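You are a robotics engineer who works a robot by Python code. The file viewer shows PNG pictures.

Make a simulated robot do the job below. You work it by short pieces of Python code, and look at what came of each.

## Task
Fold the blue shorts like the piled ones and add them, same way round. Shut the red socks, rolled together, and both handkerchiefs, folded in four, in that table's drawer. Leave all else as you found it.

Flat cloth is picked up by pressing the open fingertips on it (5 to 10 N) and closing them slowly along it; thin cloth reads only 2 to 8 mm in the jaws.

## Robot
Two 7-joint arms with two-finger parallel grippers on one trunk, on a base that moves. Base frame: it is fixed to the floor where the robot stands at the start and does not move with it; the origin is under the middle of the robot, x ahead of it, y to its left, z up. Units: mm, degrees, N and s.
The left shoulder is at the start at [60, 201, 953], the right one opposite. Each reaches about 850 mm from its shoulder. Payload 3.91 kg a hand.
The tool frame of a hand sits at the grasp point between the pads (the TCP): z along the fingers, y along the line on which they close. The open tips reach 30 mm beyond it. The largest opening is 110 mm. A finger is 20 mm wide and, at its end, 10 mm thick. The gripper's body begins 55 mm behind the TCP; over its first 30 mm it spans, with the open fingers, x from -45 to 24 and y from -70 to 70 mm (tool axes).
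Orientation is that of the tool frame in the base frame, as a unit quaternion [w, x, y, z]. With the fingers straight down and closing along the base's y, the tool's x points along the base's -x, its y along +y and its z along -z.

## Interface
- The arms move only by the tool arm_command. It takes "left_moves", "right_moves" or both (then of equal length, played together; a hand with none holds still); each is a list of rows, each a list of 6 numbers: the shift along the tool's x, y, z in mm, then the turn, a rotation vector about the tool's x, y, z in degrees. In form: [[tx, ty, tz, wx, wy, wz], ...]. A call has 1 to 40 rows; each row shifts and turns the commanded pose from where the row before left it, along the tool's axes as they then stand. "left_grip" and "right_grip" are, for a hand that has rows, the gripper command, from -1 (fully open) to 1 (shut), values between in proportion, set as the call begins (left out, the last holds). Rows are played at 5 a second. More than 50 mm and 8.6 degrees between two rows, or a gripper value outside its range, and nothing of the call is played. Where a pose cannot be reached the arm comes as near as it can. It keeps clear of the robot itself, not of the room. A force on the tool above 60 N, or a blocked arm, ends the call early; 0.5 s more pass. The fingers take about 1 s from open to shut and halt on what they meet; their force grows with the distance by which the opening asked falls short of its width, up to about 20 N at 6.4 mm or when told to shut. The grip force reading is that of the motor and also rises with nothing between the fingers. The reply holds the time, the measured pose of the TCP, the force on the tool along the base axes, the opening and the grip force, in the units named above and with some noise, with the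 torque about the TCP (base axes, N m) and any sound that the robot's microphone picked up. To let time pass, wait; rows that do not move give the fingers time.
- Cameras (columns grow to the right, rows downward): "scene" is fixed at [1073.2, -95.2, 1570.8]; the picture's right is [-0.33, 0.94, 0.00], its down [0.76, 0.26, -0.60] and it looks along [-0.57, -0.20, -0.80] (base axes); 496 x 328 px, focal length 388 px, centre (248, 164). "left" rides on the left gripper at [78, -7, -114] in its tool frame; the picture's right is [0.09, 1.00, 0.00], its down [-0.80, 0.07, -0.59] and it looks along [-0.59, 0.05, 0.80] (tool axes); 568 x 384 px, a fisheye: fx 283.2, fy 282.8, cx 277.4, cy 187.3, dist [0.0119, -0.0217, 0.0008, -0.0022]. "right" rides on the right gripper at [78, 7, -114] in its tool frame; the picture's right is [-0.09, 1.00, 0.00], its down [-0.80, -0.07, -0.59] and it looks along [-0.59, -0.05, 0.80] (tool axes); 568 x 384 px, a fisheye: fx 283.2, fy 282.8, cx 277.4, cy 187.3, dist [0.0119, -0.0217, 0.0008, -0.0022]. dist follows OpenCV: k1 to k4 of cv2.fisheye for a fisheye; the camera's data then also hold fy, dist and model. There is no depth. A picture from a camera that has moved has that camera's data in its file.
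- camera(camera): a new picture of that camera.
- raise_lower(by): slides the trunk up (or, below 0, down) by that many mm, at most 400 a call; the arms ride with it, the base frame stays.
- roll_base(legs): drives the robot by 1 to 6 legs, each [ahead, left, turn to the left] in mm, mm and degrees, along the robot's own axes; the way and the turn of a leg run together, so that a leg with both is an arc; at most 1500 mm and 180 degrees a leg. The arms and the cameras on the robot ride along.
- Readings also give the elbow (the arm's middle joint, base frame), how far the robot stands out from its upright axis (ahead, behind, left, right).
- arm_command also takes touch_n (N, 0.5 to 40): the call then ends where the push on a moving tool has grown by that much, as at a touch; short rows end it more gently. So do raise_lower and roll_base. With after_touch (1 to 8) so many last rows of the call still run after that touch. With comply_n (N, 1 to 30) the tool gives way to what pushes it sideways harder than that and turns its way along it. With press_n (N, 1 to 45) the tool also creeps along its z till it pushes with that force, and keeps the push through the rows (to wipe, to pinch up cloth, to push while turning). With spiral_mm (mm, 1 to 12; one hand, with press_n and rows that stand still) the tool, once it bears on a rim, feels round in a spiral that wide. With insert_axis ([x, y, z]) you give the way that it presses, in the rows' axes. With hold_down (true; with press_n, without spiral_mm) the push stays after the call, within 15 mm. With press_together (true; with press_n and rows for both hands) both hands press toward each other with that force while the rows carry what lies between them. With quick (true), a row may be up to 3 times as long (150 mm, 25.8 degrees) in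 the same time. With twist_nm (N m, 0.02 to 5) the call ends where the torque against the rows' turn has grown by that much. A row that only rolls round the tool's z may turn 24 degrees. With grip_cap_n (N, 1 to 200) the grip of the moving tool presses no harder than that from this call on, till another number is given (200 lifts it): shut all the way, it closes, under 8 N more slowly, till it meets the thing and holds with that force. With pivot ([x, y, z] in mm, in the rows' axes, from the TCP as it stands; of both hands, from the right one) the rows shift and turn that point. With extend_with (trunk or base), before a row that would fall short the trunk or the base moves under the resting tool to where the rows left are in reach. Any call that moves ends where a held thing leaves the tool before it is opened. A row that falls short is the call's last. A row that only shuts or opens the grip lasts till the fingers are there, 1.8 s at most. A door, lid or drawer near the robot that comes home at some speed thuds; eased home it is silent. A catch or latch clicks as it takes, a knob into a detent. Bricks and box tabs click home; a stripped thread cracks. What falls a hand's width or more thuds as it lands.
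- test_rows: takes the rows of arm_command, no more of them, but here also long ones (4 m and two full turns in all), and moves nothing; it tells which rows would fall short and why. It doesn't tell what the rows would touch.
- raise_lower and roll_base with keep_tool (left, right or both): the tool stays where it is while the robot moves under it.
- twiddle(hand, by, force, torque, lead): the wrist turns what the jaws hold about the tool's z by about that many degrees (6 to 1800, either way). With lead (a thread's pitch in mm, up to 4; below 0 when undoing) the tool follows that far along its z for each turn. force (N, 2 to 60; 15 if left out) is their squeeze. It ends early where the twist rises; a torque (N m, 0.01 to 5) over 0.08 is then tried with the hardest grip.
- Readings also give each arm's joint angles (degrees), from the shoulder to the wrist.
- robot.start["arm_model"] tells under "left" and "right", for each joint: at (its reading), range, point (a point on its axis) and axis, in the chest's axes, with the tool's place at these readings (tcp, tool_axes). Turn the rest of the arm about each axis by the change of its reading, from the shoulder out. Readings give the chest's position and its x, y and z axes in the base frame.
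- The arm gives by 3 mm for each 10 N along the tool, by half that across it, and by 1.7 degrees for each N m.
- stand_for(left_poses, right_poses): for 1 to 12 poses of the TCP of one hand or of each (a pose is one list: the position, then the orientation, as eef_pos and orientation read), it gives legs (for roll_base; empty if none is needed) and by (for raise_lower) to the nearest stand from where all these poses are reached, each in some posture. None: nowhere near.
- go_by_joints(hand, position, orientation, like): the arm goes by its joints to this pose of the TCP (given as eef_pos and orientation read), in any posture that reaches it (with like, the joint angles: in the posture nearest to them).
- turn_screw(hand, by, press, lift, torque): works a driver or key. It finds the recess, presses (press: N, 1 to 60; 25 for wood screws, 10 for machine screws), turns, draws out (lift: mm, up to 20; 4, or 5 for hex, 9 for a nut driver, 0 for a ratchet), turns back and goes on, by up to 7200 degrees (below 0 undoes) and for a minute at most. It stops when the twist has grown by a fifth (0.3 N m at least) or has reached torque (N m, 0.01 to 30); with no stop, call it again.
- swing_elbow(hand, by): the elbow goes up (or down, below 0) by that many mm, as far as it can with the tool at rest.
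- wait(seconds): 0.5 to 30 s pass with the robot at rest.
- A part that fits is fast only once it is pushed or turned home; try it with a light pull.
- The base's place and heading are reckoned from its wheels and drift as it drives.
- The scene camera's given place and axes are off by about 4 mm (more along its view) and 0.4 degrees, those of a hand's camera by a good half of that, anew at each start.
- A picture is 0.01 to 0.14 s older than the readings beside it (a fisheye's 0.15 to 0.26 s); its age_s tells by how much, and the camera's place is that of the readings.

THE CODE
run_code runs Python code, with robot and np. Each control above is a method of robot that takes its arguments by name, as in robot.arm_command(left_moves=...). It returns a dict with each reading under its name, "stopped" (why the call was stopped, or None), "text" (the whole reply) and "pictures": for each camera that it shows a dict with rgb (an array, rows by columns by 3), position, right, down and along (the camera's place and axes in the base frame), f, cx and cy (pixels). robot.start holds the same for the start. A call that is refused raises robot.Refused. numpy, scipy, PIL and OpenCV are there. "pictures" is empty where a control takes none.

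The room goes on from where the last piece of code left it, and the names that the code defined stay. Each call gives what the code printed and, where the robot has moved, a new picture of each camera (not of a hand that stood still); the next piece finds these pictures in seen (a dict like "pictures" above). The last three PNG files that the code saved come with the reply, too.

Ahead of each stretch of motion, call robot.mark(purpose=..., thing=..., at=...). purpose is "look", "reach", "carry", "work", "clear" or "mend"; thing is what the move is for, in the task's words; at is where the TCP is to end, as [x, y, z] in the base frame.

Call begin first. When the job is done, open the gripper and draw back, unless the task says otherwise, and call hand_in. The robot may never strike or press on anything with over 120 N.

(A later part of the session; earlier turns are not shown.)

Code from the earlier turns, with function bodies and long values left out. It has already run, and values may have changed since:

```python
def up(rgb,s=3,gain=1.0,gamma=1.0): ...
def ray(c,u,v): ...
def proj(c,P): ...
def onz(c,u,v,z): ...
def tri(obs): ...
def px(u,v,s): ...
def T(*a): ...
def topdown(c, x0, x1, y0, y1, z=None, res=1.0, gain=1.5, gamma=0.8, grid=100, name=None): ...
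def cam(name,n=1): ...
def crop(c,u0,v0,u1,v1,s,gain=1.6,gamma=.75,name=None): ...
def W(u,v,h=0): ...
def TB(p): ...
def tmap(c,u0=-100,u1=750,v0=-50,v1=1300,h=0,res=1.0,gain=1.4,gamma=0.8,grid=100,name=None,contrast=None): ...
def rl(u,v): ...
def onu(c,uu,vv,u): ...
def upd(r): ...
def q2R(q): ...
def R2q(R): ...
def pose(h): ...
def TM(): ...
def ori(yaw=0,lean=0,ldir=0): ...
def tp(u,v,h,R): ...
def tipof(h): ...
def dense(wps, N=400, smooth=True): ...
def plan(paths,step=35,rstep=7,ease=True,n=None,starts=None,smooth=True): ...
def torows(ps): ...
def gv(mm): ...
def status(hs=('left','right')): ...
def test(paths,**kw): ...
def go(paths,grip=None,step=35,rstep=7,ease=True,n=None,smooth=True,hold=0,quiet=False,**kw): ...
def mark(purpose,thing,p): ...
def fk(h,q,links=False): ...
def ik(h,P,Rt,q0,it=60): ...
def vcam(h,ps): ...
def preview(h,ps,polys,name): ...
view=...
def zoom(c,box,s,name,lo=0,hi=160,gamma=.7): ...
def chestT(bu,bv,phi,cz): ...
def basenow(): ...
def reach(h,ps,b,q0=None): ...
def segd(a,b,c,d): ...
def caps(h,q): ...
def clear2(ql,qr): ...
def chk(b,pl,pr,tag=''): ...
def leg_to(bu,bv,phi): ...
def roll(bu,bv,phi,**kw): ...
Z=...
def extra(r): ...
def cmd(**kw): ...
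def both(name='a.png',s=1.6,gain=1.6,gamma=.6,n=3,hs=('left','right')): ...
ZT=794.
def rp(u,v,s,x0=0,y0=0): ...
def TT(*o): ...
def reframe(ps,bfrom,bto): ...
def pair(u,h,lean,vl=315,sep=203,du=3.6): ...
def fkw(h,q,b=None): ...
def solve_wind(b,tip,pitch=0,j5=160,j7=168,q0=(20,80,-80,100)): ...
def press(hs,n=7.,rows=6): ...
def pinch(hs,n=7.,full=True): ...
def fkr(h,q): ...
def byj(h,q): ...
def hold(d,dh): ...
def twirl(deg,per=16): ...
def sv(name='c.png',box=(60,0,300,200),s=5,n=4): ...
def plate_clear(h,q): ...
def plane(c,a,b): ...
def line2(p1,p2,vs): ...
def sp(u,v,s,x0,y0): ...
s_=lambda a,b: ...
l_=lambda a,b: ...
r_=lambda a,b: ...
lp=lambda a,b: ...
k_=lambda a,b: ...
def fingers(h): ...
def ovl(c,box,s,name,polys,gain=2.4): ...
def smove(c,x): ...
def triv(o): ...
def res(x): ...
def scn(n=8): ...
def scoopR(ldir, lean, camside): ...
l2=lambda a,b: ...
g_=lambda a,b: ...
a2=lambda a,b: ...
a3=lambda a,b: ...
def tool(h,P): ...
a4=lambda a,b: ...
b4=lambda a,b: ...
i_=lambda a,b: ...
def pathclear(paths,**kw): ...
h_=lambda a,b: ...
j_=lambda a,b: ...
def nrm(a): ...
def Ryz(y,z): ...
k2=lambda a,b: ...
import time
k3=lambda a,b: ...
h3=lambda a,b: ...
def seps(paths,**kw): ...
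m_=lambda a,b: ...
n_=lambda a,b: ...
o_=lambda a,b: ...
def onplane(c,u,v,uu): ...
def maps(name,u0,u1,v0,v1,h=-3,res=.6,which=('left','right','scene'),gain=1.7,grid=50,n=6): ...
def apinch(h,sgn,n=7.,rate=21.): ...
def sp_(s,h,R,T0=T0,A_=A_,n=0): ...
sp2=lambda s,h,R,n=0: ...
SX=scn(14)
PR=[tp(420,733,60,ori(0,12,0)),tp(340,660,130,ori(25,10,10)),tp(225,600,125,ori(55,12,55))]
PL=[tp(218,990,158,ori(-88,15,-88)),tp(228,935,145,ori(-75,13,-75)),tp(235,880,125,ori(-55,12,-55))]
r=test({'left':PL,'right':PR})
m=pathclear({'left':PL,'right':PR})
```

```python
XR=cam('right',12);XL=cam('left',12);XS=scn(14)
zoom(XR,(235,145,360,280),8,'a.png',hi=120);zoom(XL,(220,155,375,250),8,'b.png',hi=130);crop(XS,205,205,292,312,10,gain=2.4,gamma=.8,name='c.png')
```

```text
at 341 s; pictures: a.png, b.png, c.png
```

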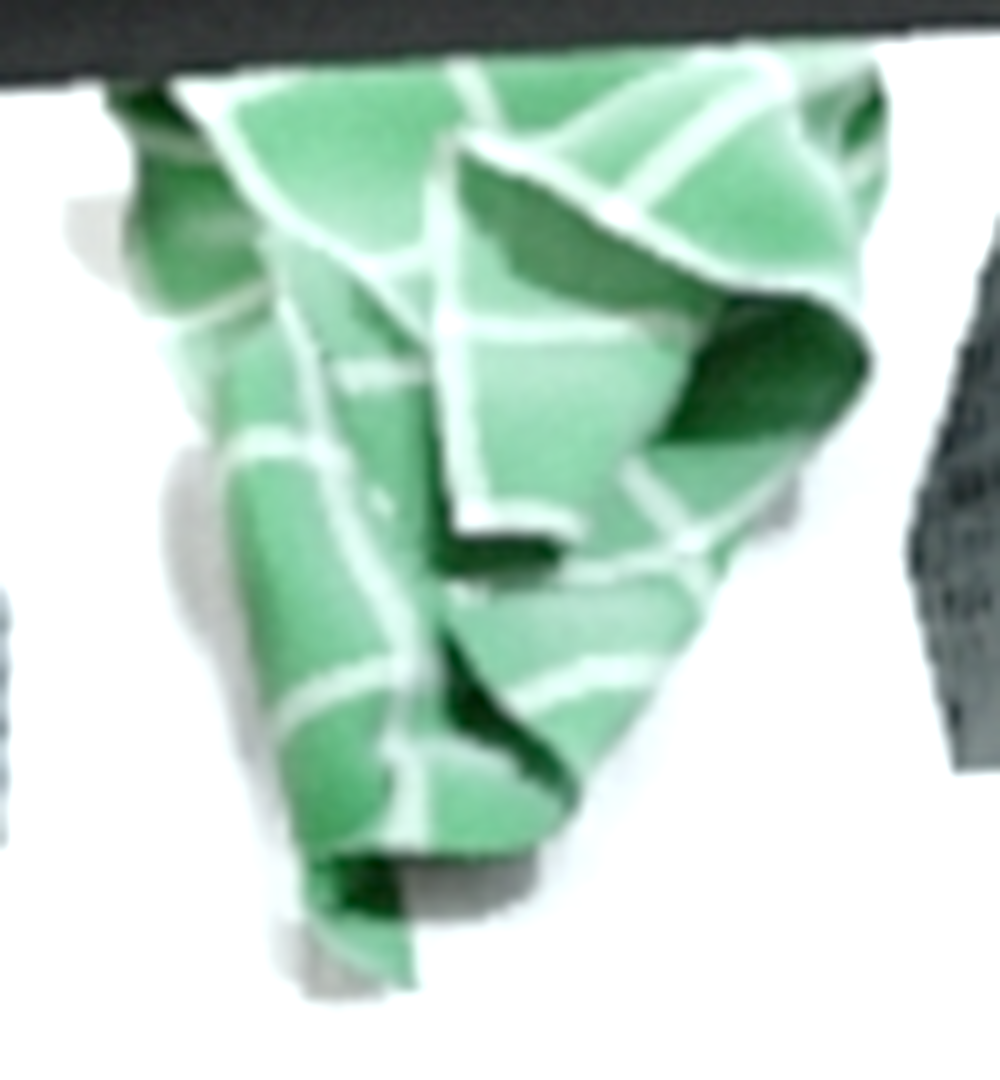

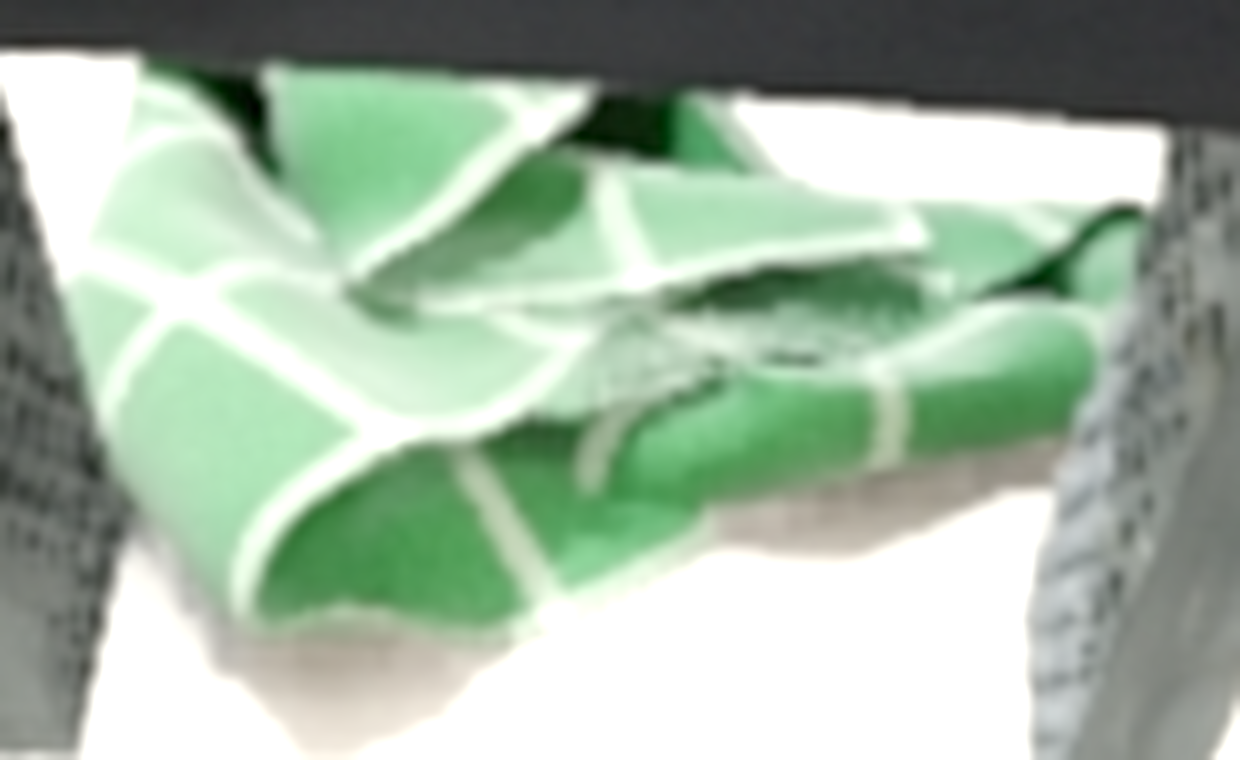

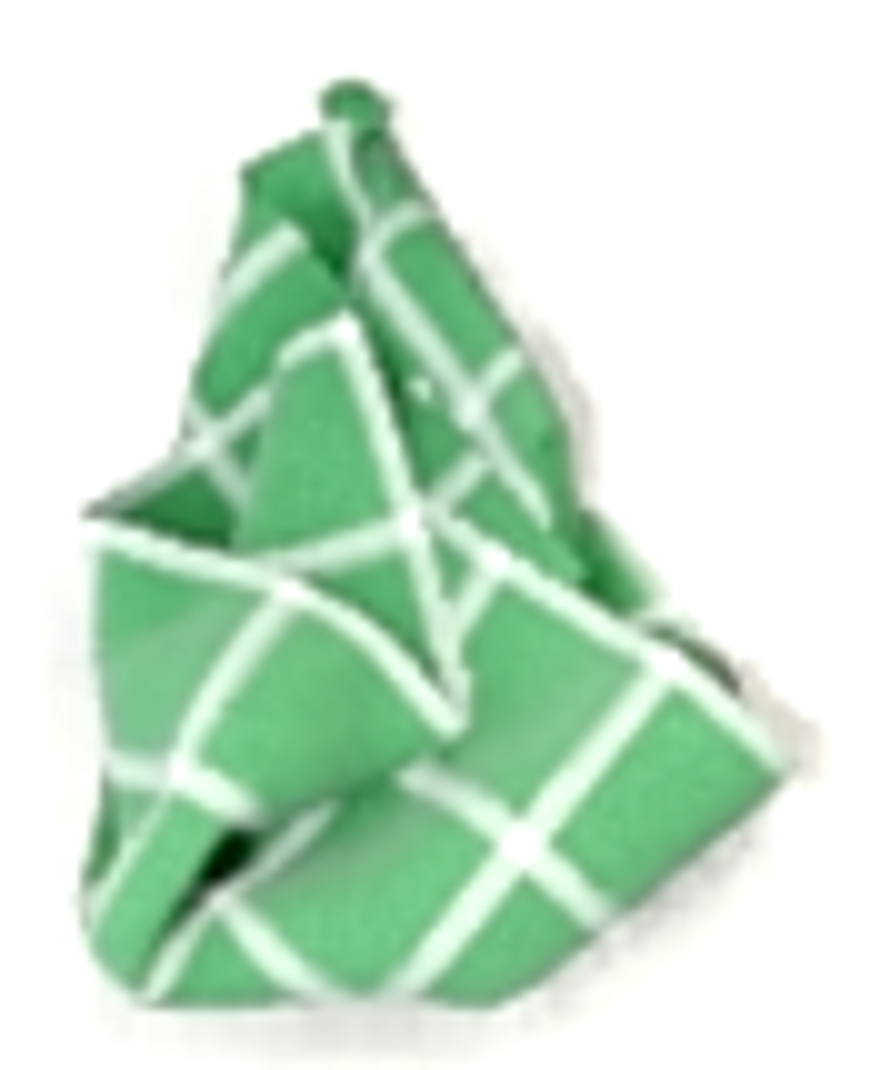

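```python
xr=lambda a,b:(XR,*rp(a,b,8,235,145));xl=lambda a,b:(XL,*rp(a,b,8,220,155));xs=lambda a,b:(XS,*sp(a,b,10,205,205))
for nm,o in [('C',[xr(458,530),xl(925,243),xs(346,315)]),('A tip',[xr(416,988),xs(322,95)]),('A hump',[xr(320,925),xs(385,105)]),('loop line',[xr(405,850),xs(335,125)]),('loop right',[xr(580,800),xs(243,170)]),
 ('B?',[xl(708,518),xs(590,510)]),('B line',[xl(545,612),xs(655,610),xr(175,335)]),('tube line1',[xr(280,725),xs(428,210)]),('tube line2',[xr(225,460),xs(520,350),xl(888,465)])]:
    print(nm,end=' ');TT(*o)
```

```text
C [307.8 698.6  15.6] [2.0, 1.9, 0.9]
A tip [260.8 652.3  -3.2] [1.9, 1.9]
A hump [2.559e+02 6.667e+02 3.000e-01] [2.0, 2.0]
loop line [269.5 664.    8.2] [1.3, 1.3]
loop right [291.8 654.6   9.7] [1.8, 1.8]
B? [304.6 761.5  -2. ] [0.9, 0.9]
B line [315.1 786.3  -6.5] [2.3, 1.7, 2.5]
tube line1 [272.1 693.4   5.4] [0.2, 0.2]
tube line2 [290.  735.6   9.6] [5.6, 4.2, 6.7]
at 341 s; pictures: none, as the robot has not moved
```

```python
Ra=ori(28,4,28)
P=[tp(247,650,55,ori(35,7,35)),tp(255,658,14,Ra)]
r=test({'right':P})
mark('reach','green handkerchief',tp(255,658,-3,Ra)[0])
go({'right':P},grip={'right':34},step=30)
c=cam('right',8);zoom(c,(190,150,410,384),4.5,'a.png',hi=120)
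```

```text
every row is in reach
  right tip [253.7 658.7  13.4] F [0.0, -1.0, -0.2] gap 34.3 grip 0.0 q [-26.  65.  -6.  97. -29.  25.  14.]
  t 342.4 base [254.4, -64.0, -24.0] chest z 1135.1
at 342 s; pictures: scene, right, a.png
```

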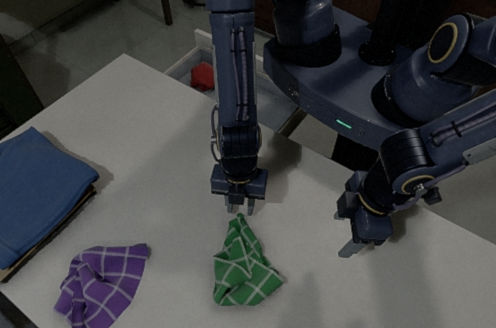

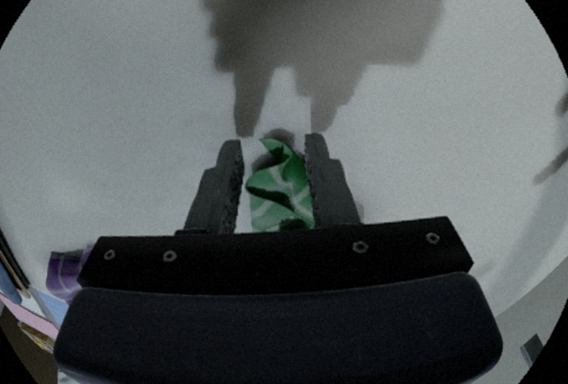

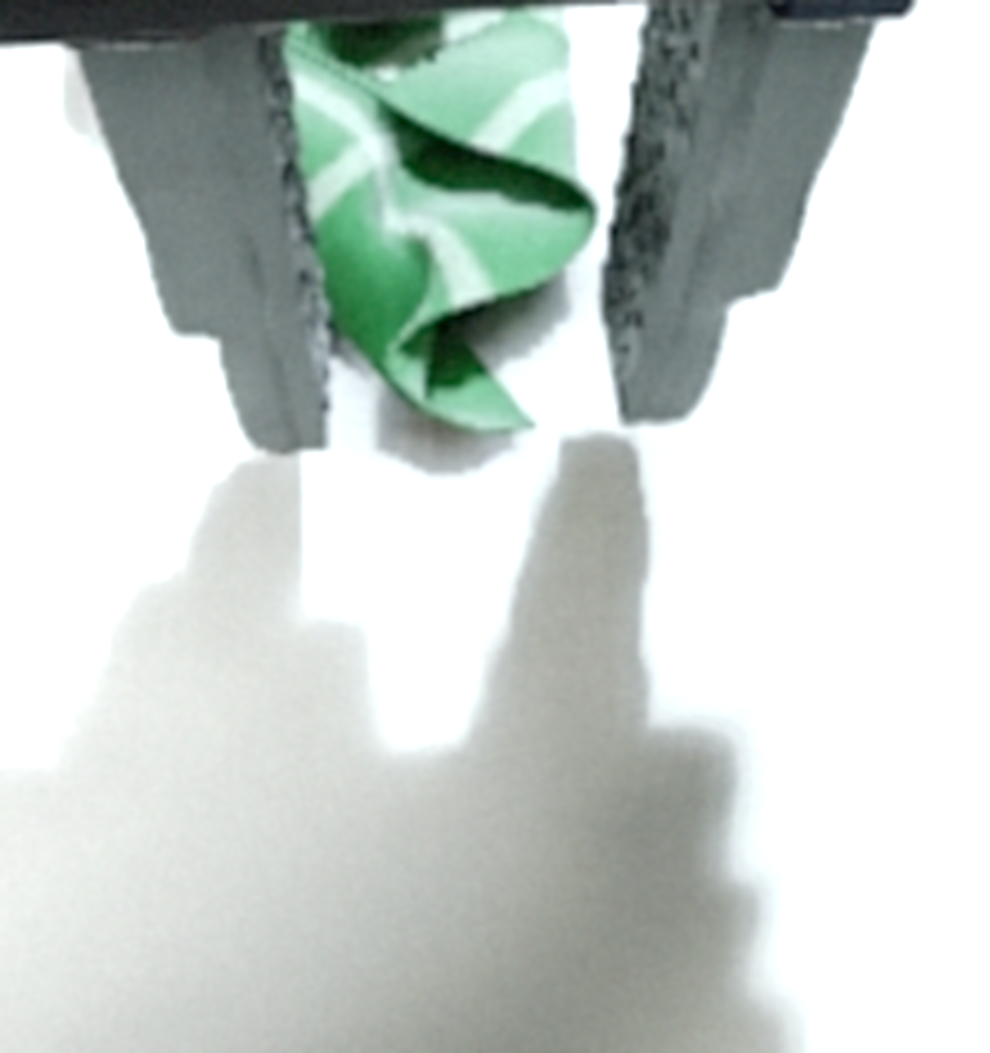

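```python
go({'right':[tp(260,661.5,1,Ra)]},n=2,quiet=True)
press(['right'],n=4,rows=4)
cmd(right_moves=[Z]*5,right_grip=1,press_n=4,grip_cap_n=200);status(['right'])
c=cam('right',8);zoom(c,(190,150,410,384),4.5,'a.png',hi=120)
```

```text
right tip [260.2 661.5  -3.2] F [-0.4, -0.6, 2.1] gap 34.3 grip 0.1 q [-26.  68.  -6.  95. -29.  24.  14.]
  t 344.2 base [254.5, -64.0, -24.0] chest z 1135.2
  right tip [260.4 661.6  -3.3] F [-0.3, -1.5, 4.5] gap 2.1 grip 20.2 q [-26.  68.  -6.  95. -29.  24.  14.]
  t 346.2 base [254.5, -64.0, -24.0] chest z 1135.2
at 346 s; pictures: scene, right, a.png
```

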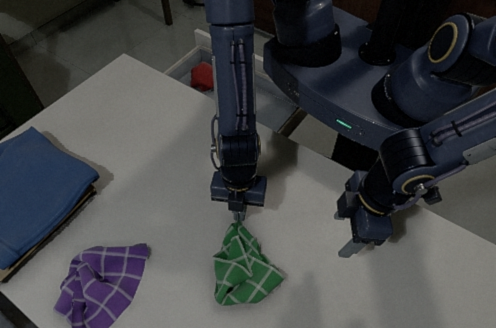

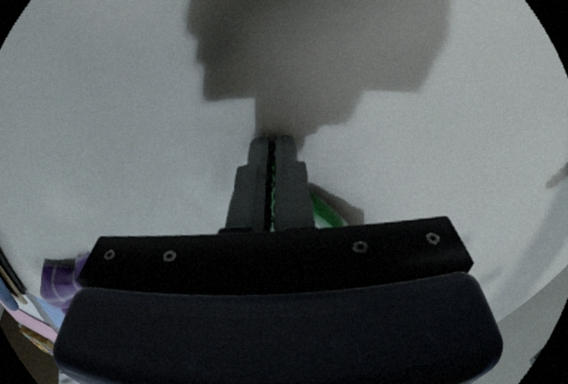

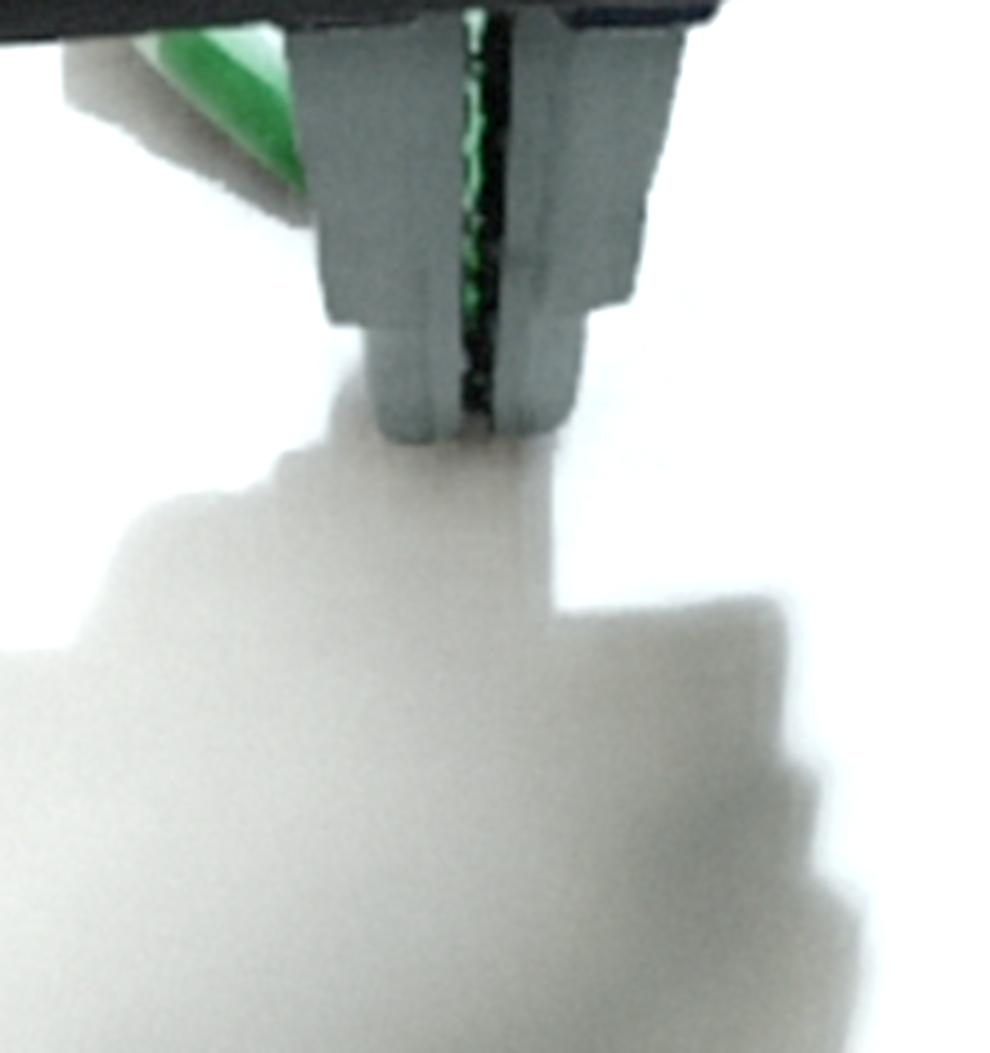

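```python
P=[tp(265,663,50,Ra),tp(290,665,150,ori(40,4,40))]
mark('work','green handkerchief',P[-1][0])
go({'right':P},step=28,hold=1)
XR=cam('right',6);XL=cam('left',10);XS=scn(12)
view(XR,2,name='a.png');zoom(XL,(200,140,400,270),6,'b.png',hi=130);crop(XS,180,170,310,320,7,gain=2.4,gamma=.8,name='c.png')
```

```text
right tip [289.5 664.7 148.9] F [0.2, -0.8, -0.4] gap 2.1 grip 20.6 q [-24.  51.   3.  90. -27.  47.  -2.]
  t 348.1 base [254.5, -64.0, -24.0] chest z 1135.1
at 348 s; pictures: scene, right, a.png, b.png, c.png
```

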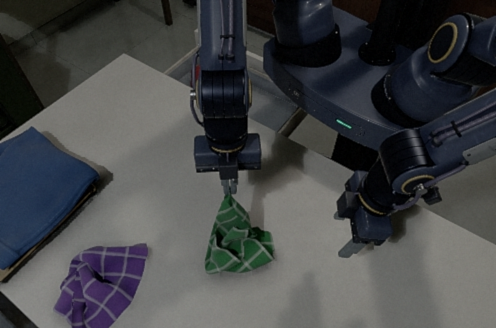

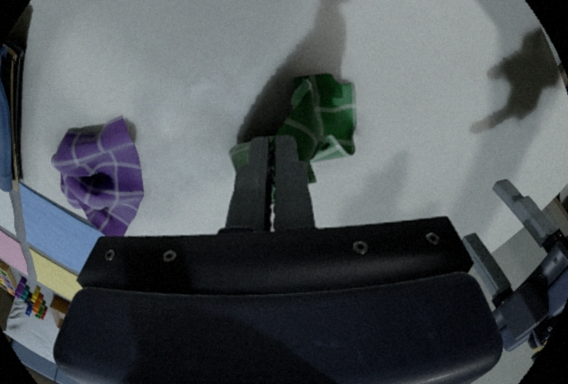

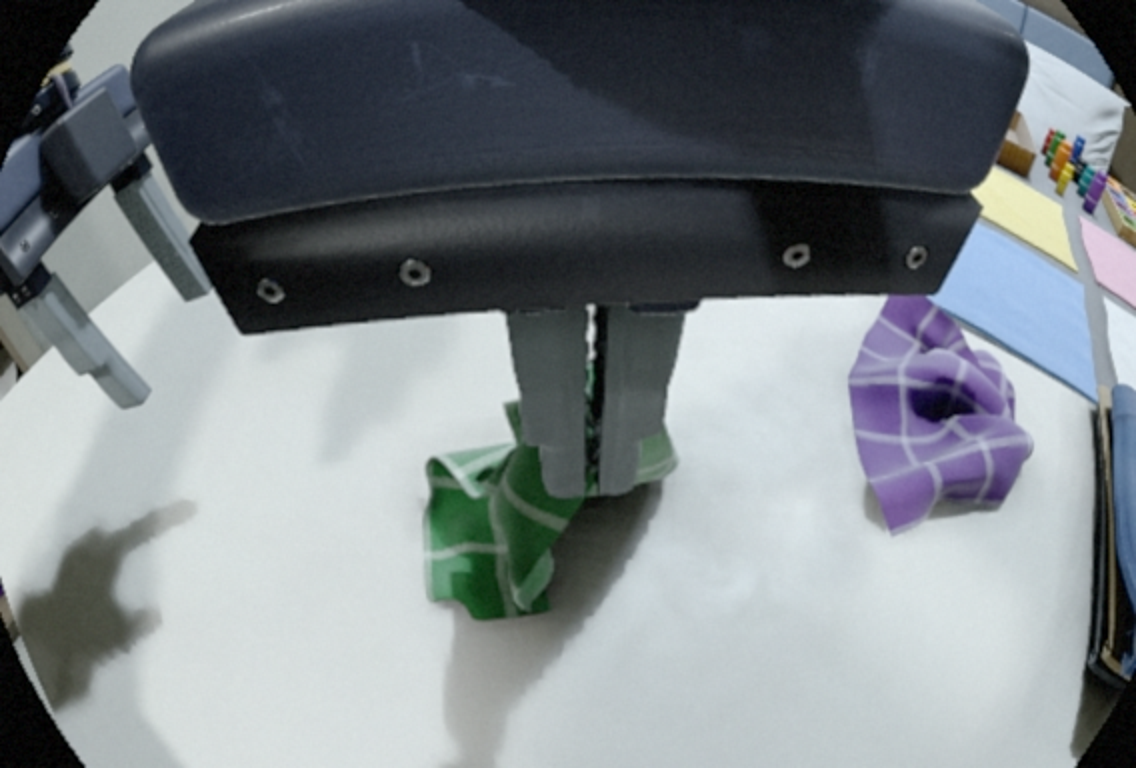

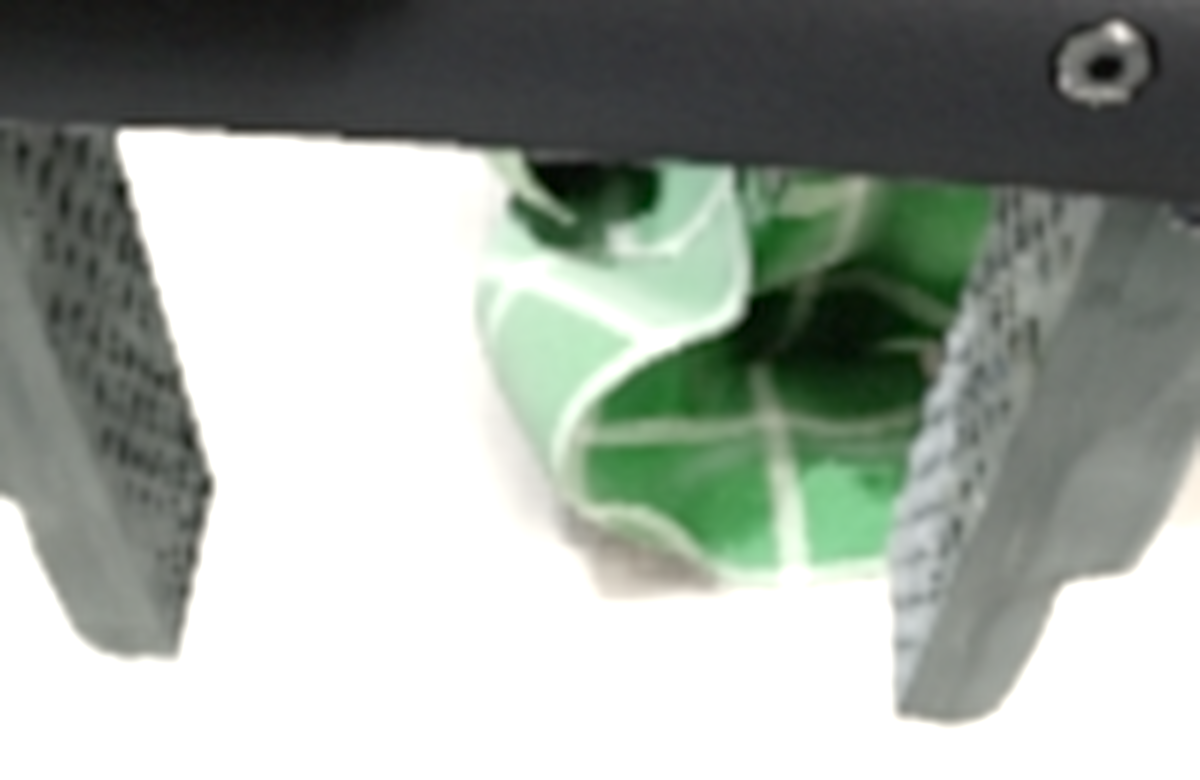

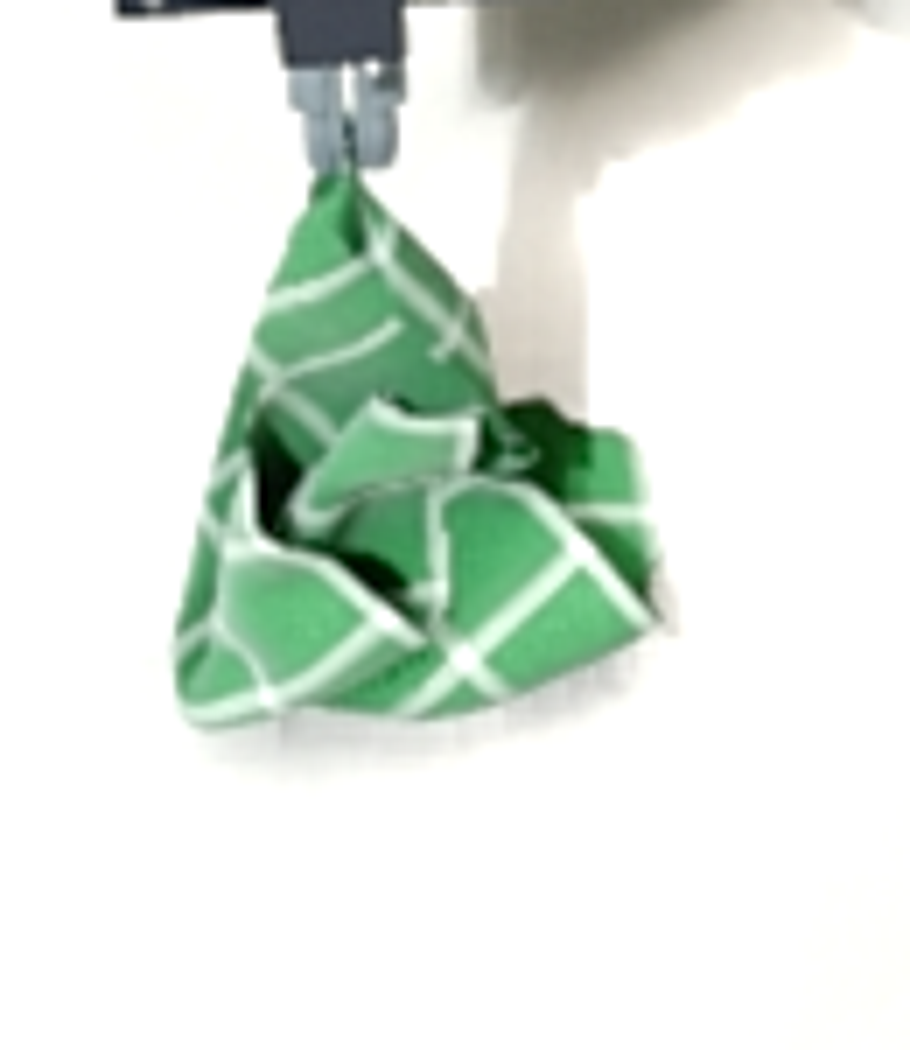

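```python
print(TB(onz(XS,*sp(632,432,7,180,170),ZT-3)).round(),TB(onz(XR,*rp(428,598,2),ZT-3)).round(),TB(onz(XS,*sp(648,512,7,180,170),ZT-3)).round(),TB(onz(XS,*sp(540,398,7,180,170),ZT-3)).round())
PR=[tp(290,630,145,ori(45,10,70)),tp(292,595,135,ori(50,16,90))]
PL=[tp(250,825,100,ori(-50,12,-60)),tp(268,775,62,ori(-45,12,-70))]
r=test({'left':PL,'right':PR});m=pathclear({'left':PL,'right':PR})
if 'every row' in r['text'] and m>15:
    mark('reach','green handkerchief',tp(285,740,-3,ori(-45))[0])
    go({'left':PL,'right':PR},grip={'left':44},step=28)
    M=maps('a.png',180,430,580,860,res=.5);both('b.png')
```

```text
[250. 740.  -3.] [253. 739.  -3.] [269. 760.  -3.] [257. 709.  -3.]
every row is in reach
clear min 111 end 117 {'left': array([ 19.,  52.,  28., 110., -67.,  34.,  21.]), 'right': array([ -0.,  49.,  15.,  92., -21.,  46., -31.])}
  left tip [268.  776.1  62.5] F [-0.3, 0.0, 0.2] gap 43.9 grip 0.2 q [ 19.  51.  28. 112. -68.  34.  22.]
  right tip [291.5 595.1 133.4] F [0.6, -1.0, -0.3] gap 2.1 grip 19.7 q [  0.  48.  15.  93. -21.  44. -31.]
  t 350.7 base [254.4, -64.0, -24.0] chest z 1135.5
at 351 s; pictures: scene, right, left, a.png, b.png
```

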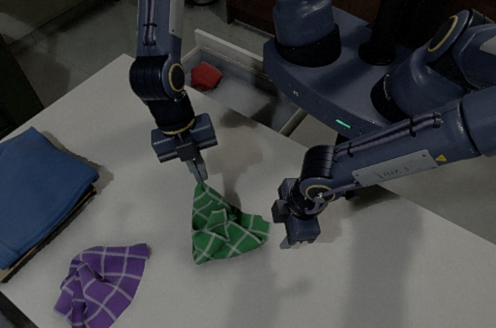

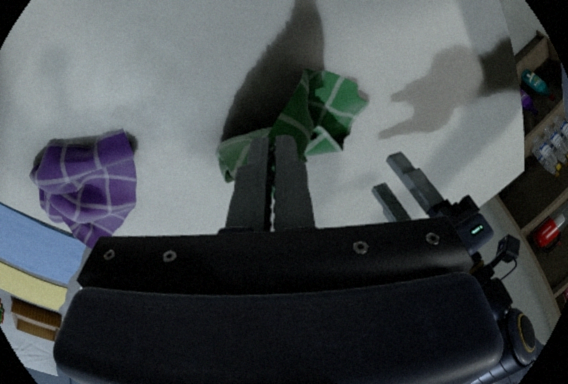

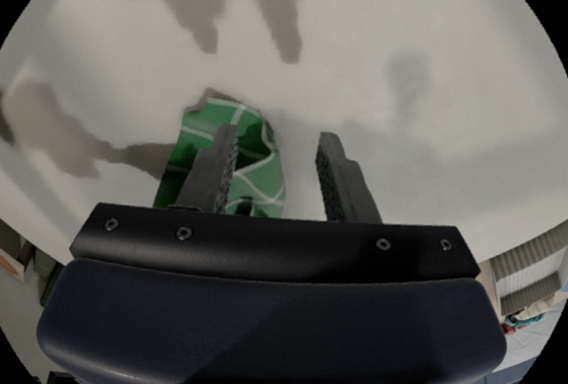

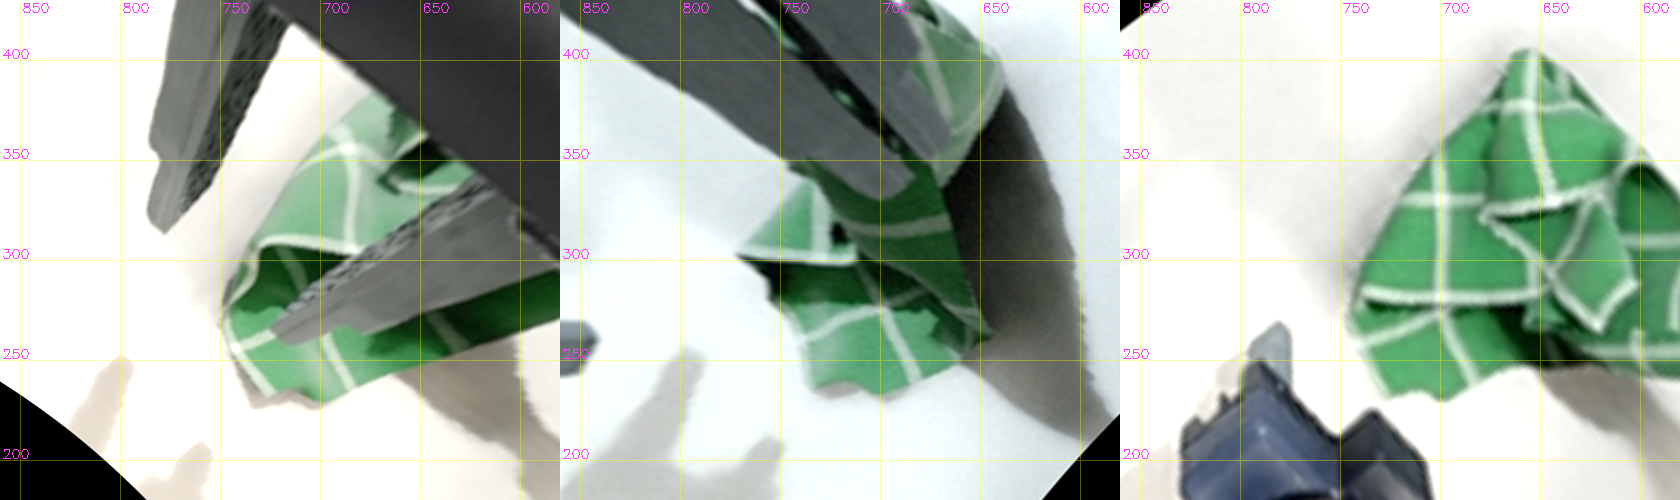

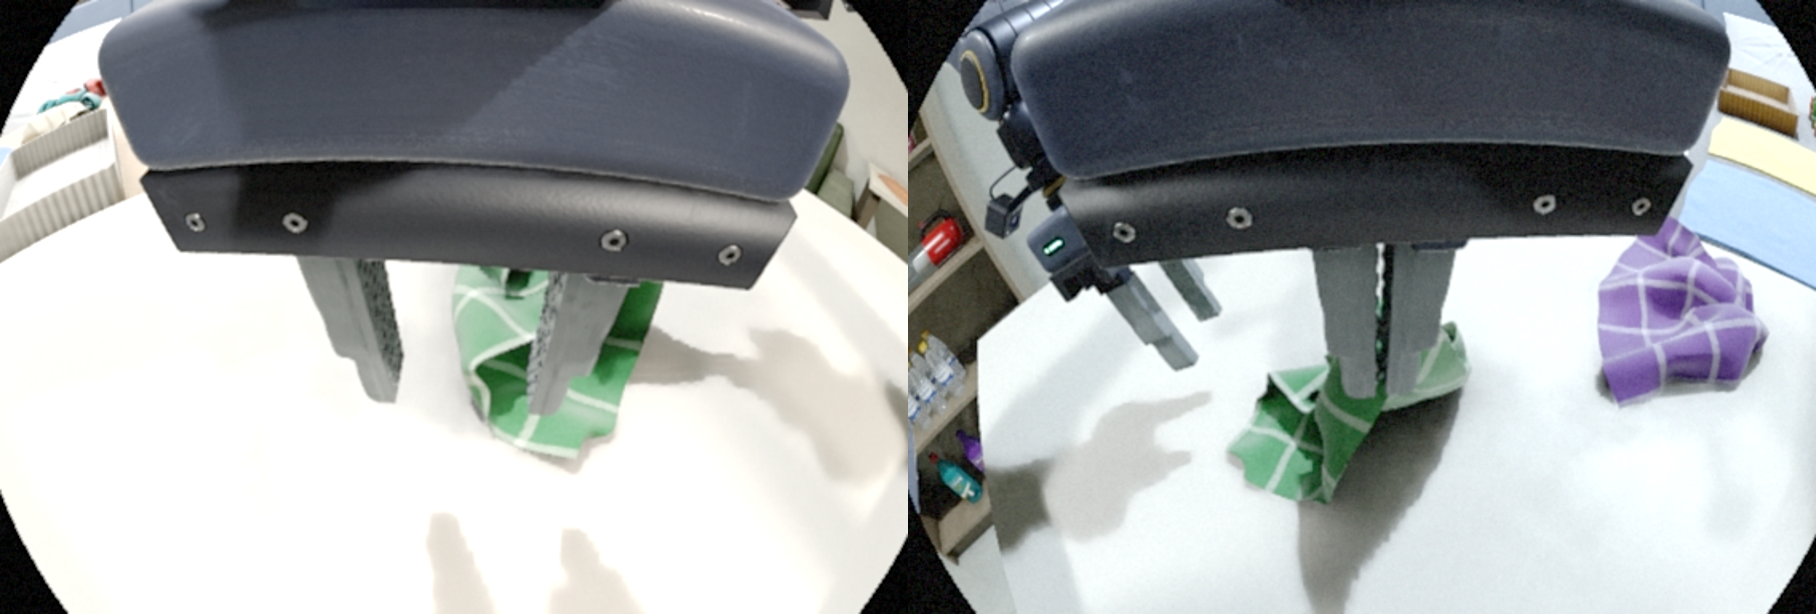

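```python
def mp(c,u,v,h=-3): return (c,*proj(c,W(u,v,h)))
L_,R_,S_=M['left'],M['right'],M['scene']
def mpx(i,x,y,u1=430,v1=860,res=.5,wd=560): return (u1-y*res,v1-(x-i*wd)*res)
for nm,pts in [('B',[(268,397),(812,392),(1388,400)]),('ripple',[(320,403),(882,398),(1441,402)]),('line1 edge',[(353,391),(917,386),(1475,382)]),('white line',[(232,349),(800,340),(1357,335)]),('cross',[None,(882,312),(1447,317)])]:
    o=[mp(c,*mpx(i,*p)) for i,(c,p) in enumerate(zip((L_,R_,S_),pts)) if p]
    print(nm,end=' ');TT(*o)
zoom(L_,(270,210,410,310),8,'a.png',hi=130)
```

```text
B [232.4 728.5   2.2] [1.9, 1.7, 1.1]
ripple [229.5 699.4  -3.4] [0.9, 1.5, 0.6]
line1 edge [236.5 682.   -5.1] [1.7, 0.9, 1.4]
white line [259.3 741.5  -6.8] [2.5, 1.8, 1.8]
cross [ 2.732e+02  6.972e+02 -2.000e-01] [0.5, 0.5]
at 351 s; pictures: a.png
```

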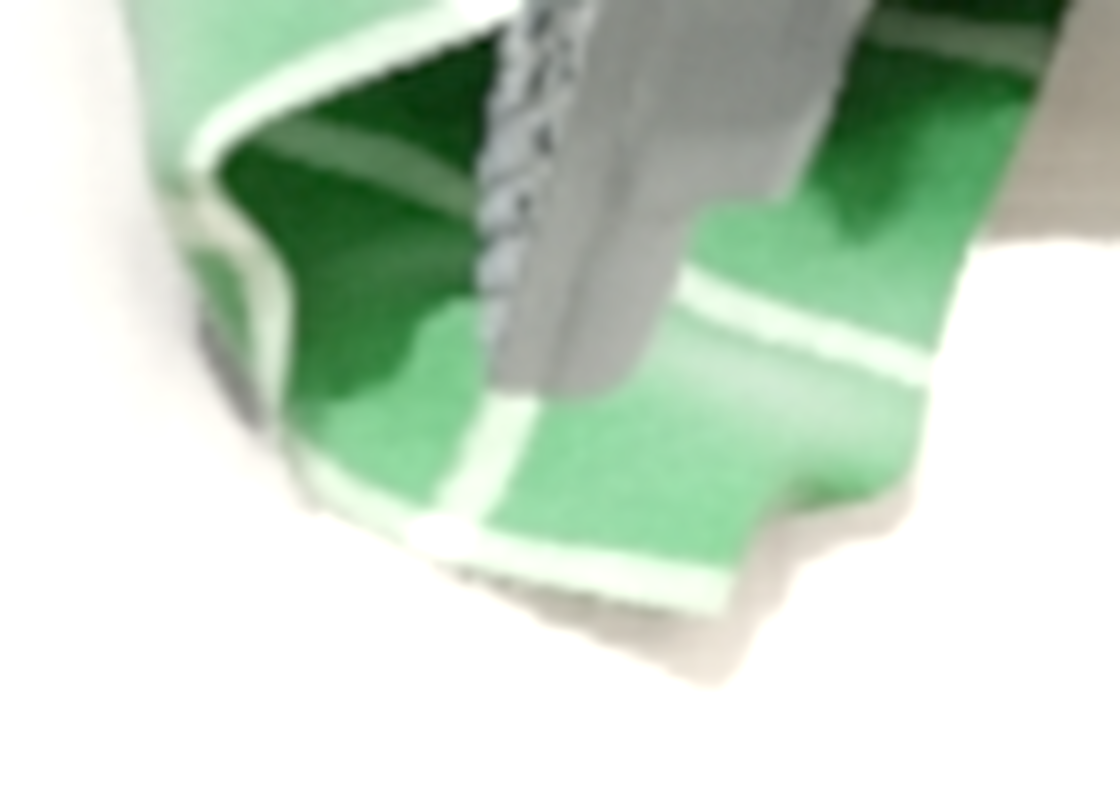

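```python
Rb=ori(-62,0)
P=[tp(246,728,30,ori(-58,3,-70)),tp(244.5,722.5,2,Rb)]
r=test({'left':P});m=pathclear({'left':P})
if 'every row' in r['text'] and m>15:
    mark('reach','green handkerchief',P[-1][0])
    go({'left':P},grip={'left':34},step=25)
    press(['left'],n=5,rows=4)
    c=cam('left',5);zoom(c,(190,150,410,384),4,'a.png',hi=120)
    apinch('left',+1,n=5)
    both('b.png')
```

```text
every row is in reach
clear min 47 end 47 {'left': array([  4.,  66.,  23., 102., -72.,  43.,  18.]), 'right': array([  0.,  48.,  15.,  93., -21.,  44., -31.])}
  left tip [244.4 721.9   1.6] F [-0.3, 0.3, -0.3] gap 33.8 grip 0.1 q [  4.  66.  23. 102. -72.  44.  19.]
  t 352.5 base [254.5, -64.0, -24.0] chest z 1135.5
  left tip [244.8 721.5  -2.7] F [-0.9, -0.4, 5.5] gap 33.8 grip 0.1 q [  4.  67.  23. 102. -73.  43.  19.]
  t 353.5 base [254.5, -64.0, -24.0] chest z 1135.6
  left tip [258.3 728.8  -2.7] F [-0.9, 0.2, 4.5] gap 2.3 grip 10.4 q [  5.  66.  23. 100. -72.  44.  16.]
  t 355.5 base [254.5, -64.0, -24.0] chest z 1135.5
  left tip [258.3 728.8  -2.7] F [-0.9, 0.0, 4.5] gap 2.3 grip 10.7 q [  5.  66.  23. 100. -72.  44.  16.]
  t 355.8 base [254.4, -64.0, -24.0] chest z 1135.5
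at 356 s; pictures: scene, left, a.png, b.png
```

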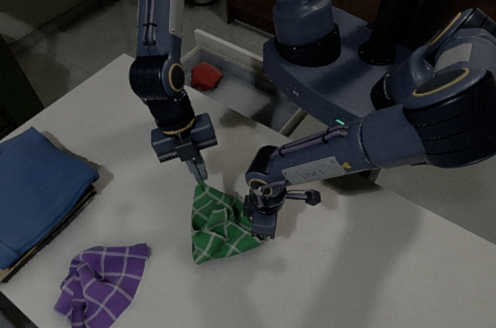

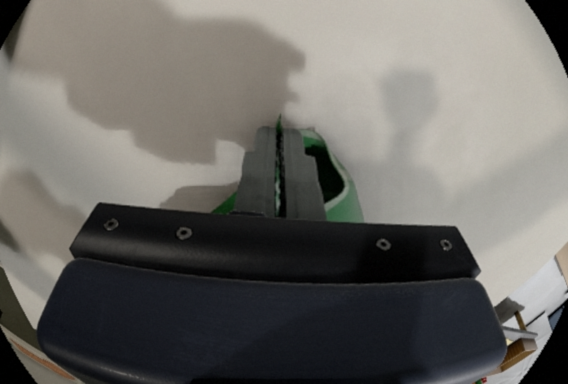

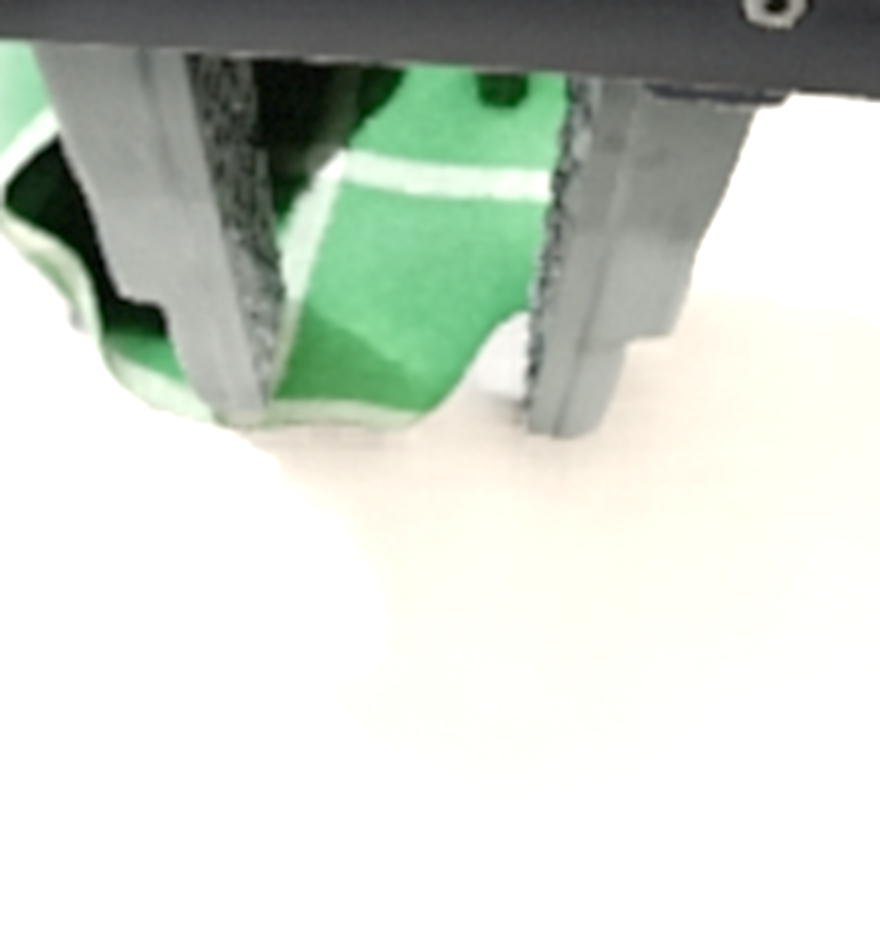

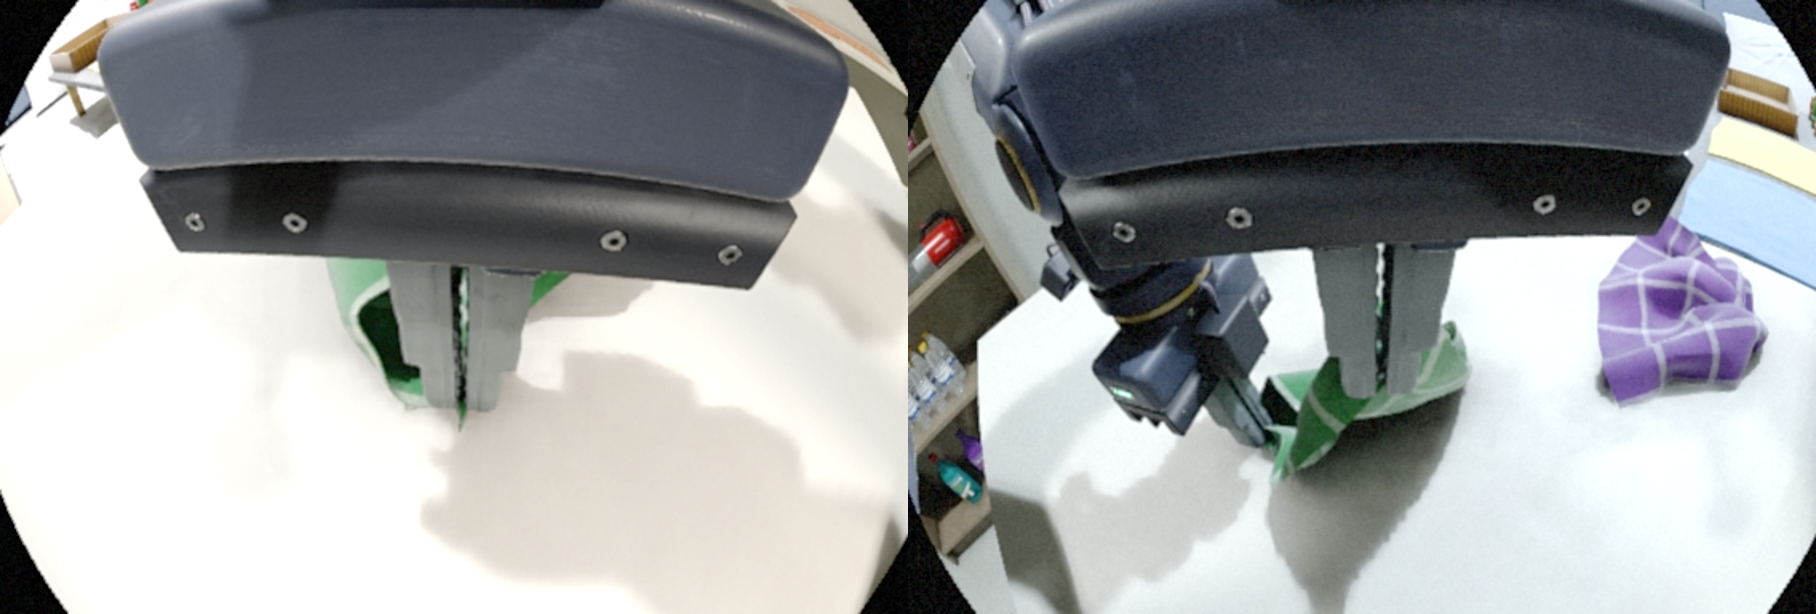

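```python
PL=[tp(260,745,45,ori(-64,0)),tp(265,805,170,ori(-76,2,-90)),tp(255,865,275,ori(-86,4,-90)),tp(245,893,312,ori(-90,5,-90))]
PR=[tp(291,597,140,ori(50,15,90)),tp(280,610,205,ori(48,10,90)),tp(260,643,280,ori(46,6,90)),tp(245,657,312,ori(45,4,90))]
r=test({'left':PL,'right':PR});m=pathclear({'left':PL,'right':PR});seps({'left':PL,'right':PR},step=30)
if 'every row' in r['text'] and m>15:
    mark('work','green handkerchief',PL[-1][0])
    go({'left':PL,'right':PR},grip={'left':0,'right':0},step=30,hold=2)
    time.sleep(.6)
    SP=scn(10);crop(SP,205,85,385,275,5.5,gain=2.4,gamma=.7,name='a.png');both('b.png')
```

```text
every row is in reach
clear min 53 end 142 {'left': array([ 39.,  15.,  51., 103., -28.,  72., -61.]), 'right': array([-24.,  34.,  12.,  87., -20.,  72., -10.])}
sep [194, 187, 180, 177, 179, 184, 190, 197, 204, 209, 213, 219, 226, 233, 236]
  left tip [246.2 893.3 309.8] F [-0.4, -0.2, -0.6] gap 2.1 grip 10.9 q [ 43.  17.  57. 103. -30.  73. -59.]
  right tip [246.4 658.3 312.1] F [0.4, -0.8, -0.3] gap 2.1 grip 20.1 q [-23.  33.  14.  88. -22.  72.  -8.]
  t 359.3 base [254.5, -64.0, -24.0] chest z 1135.6
at 361 s; pictures: scene, right, left, a.png, b.png
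```

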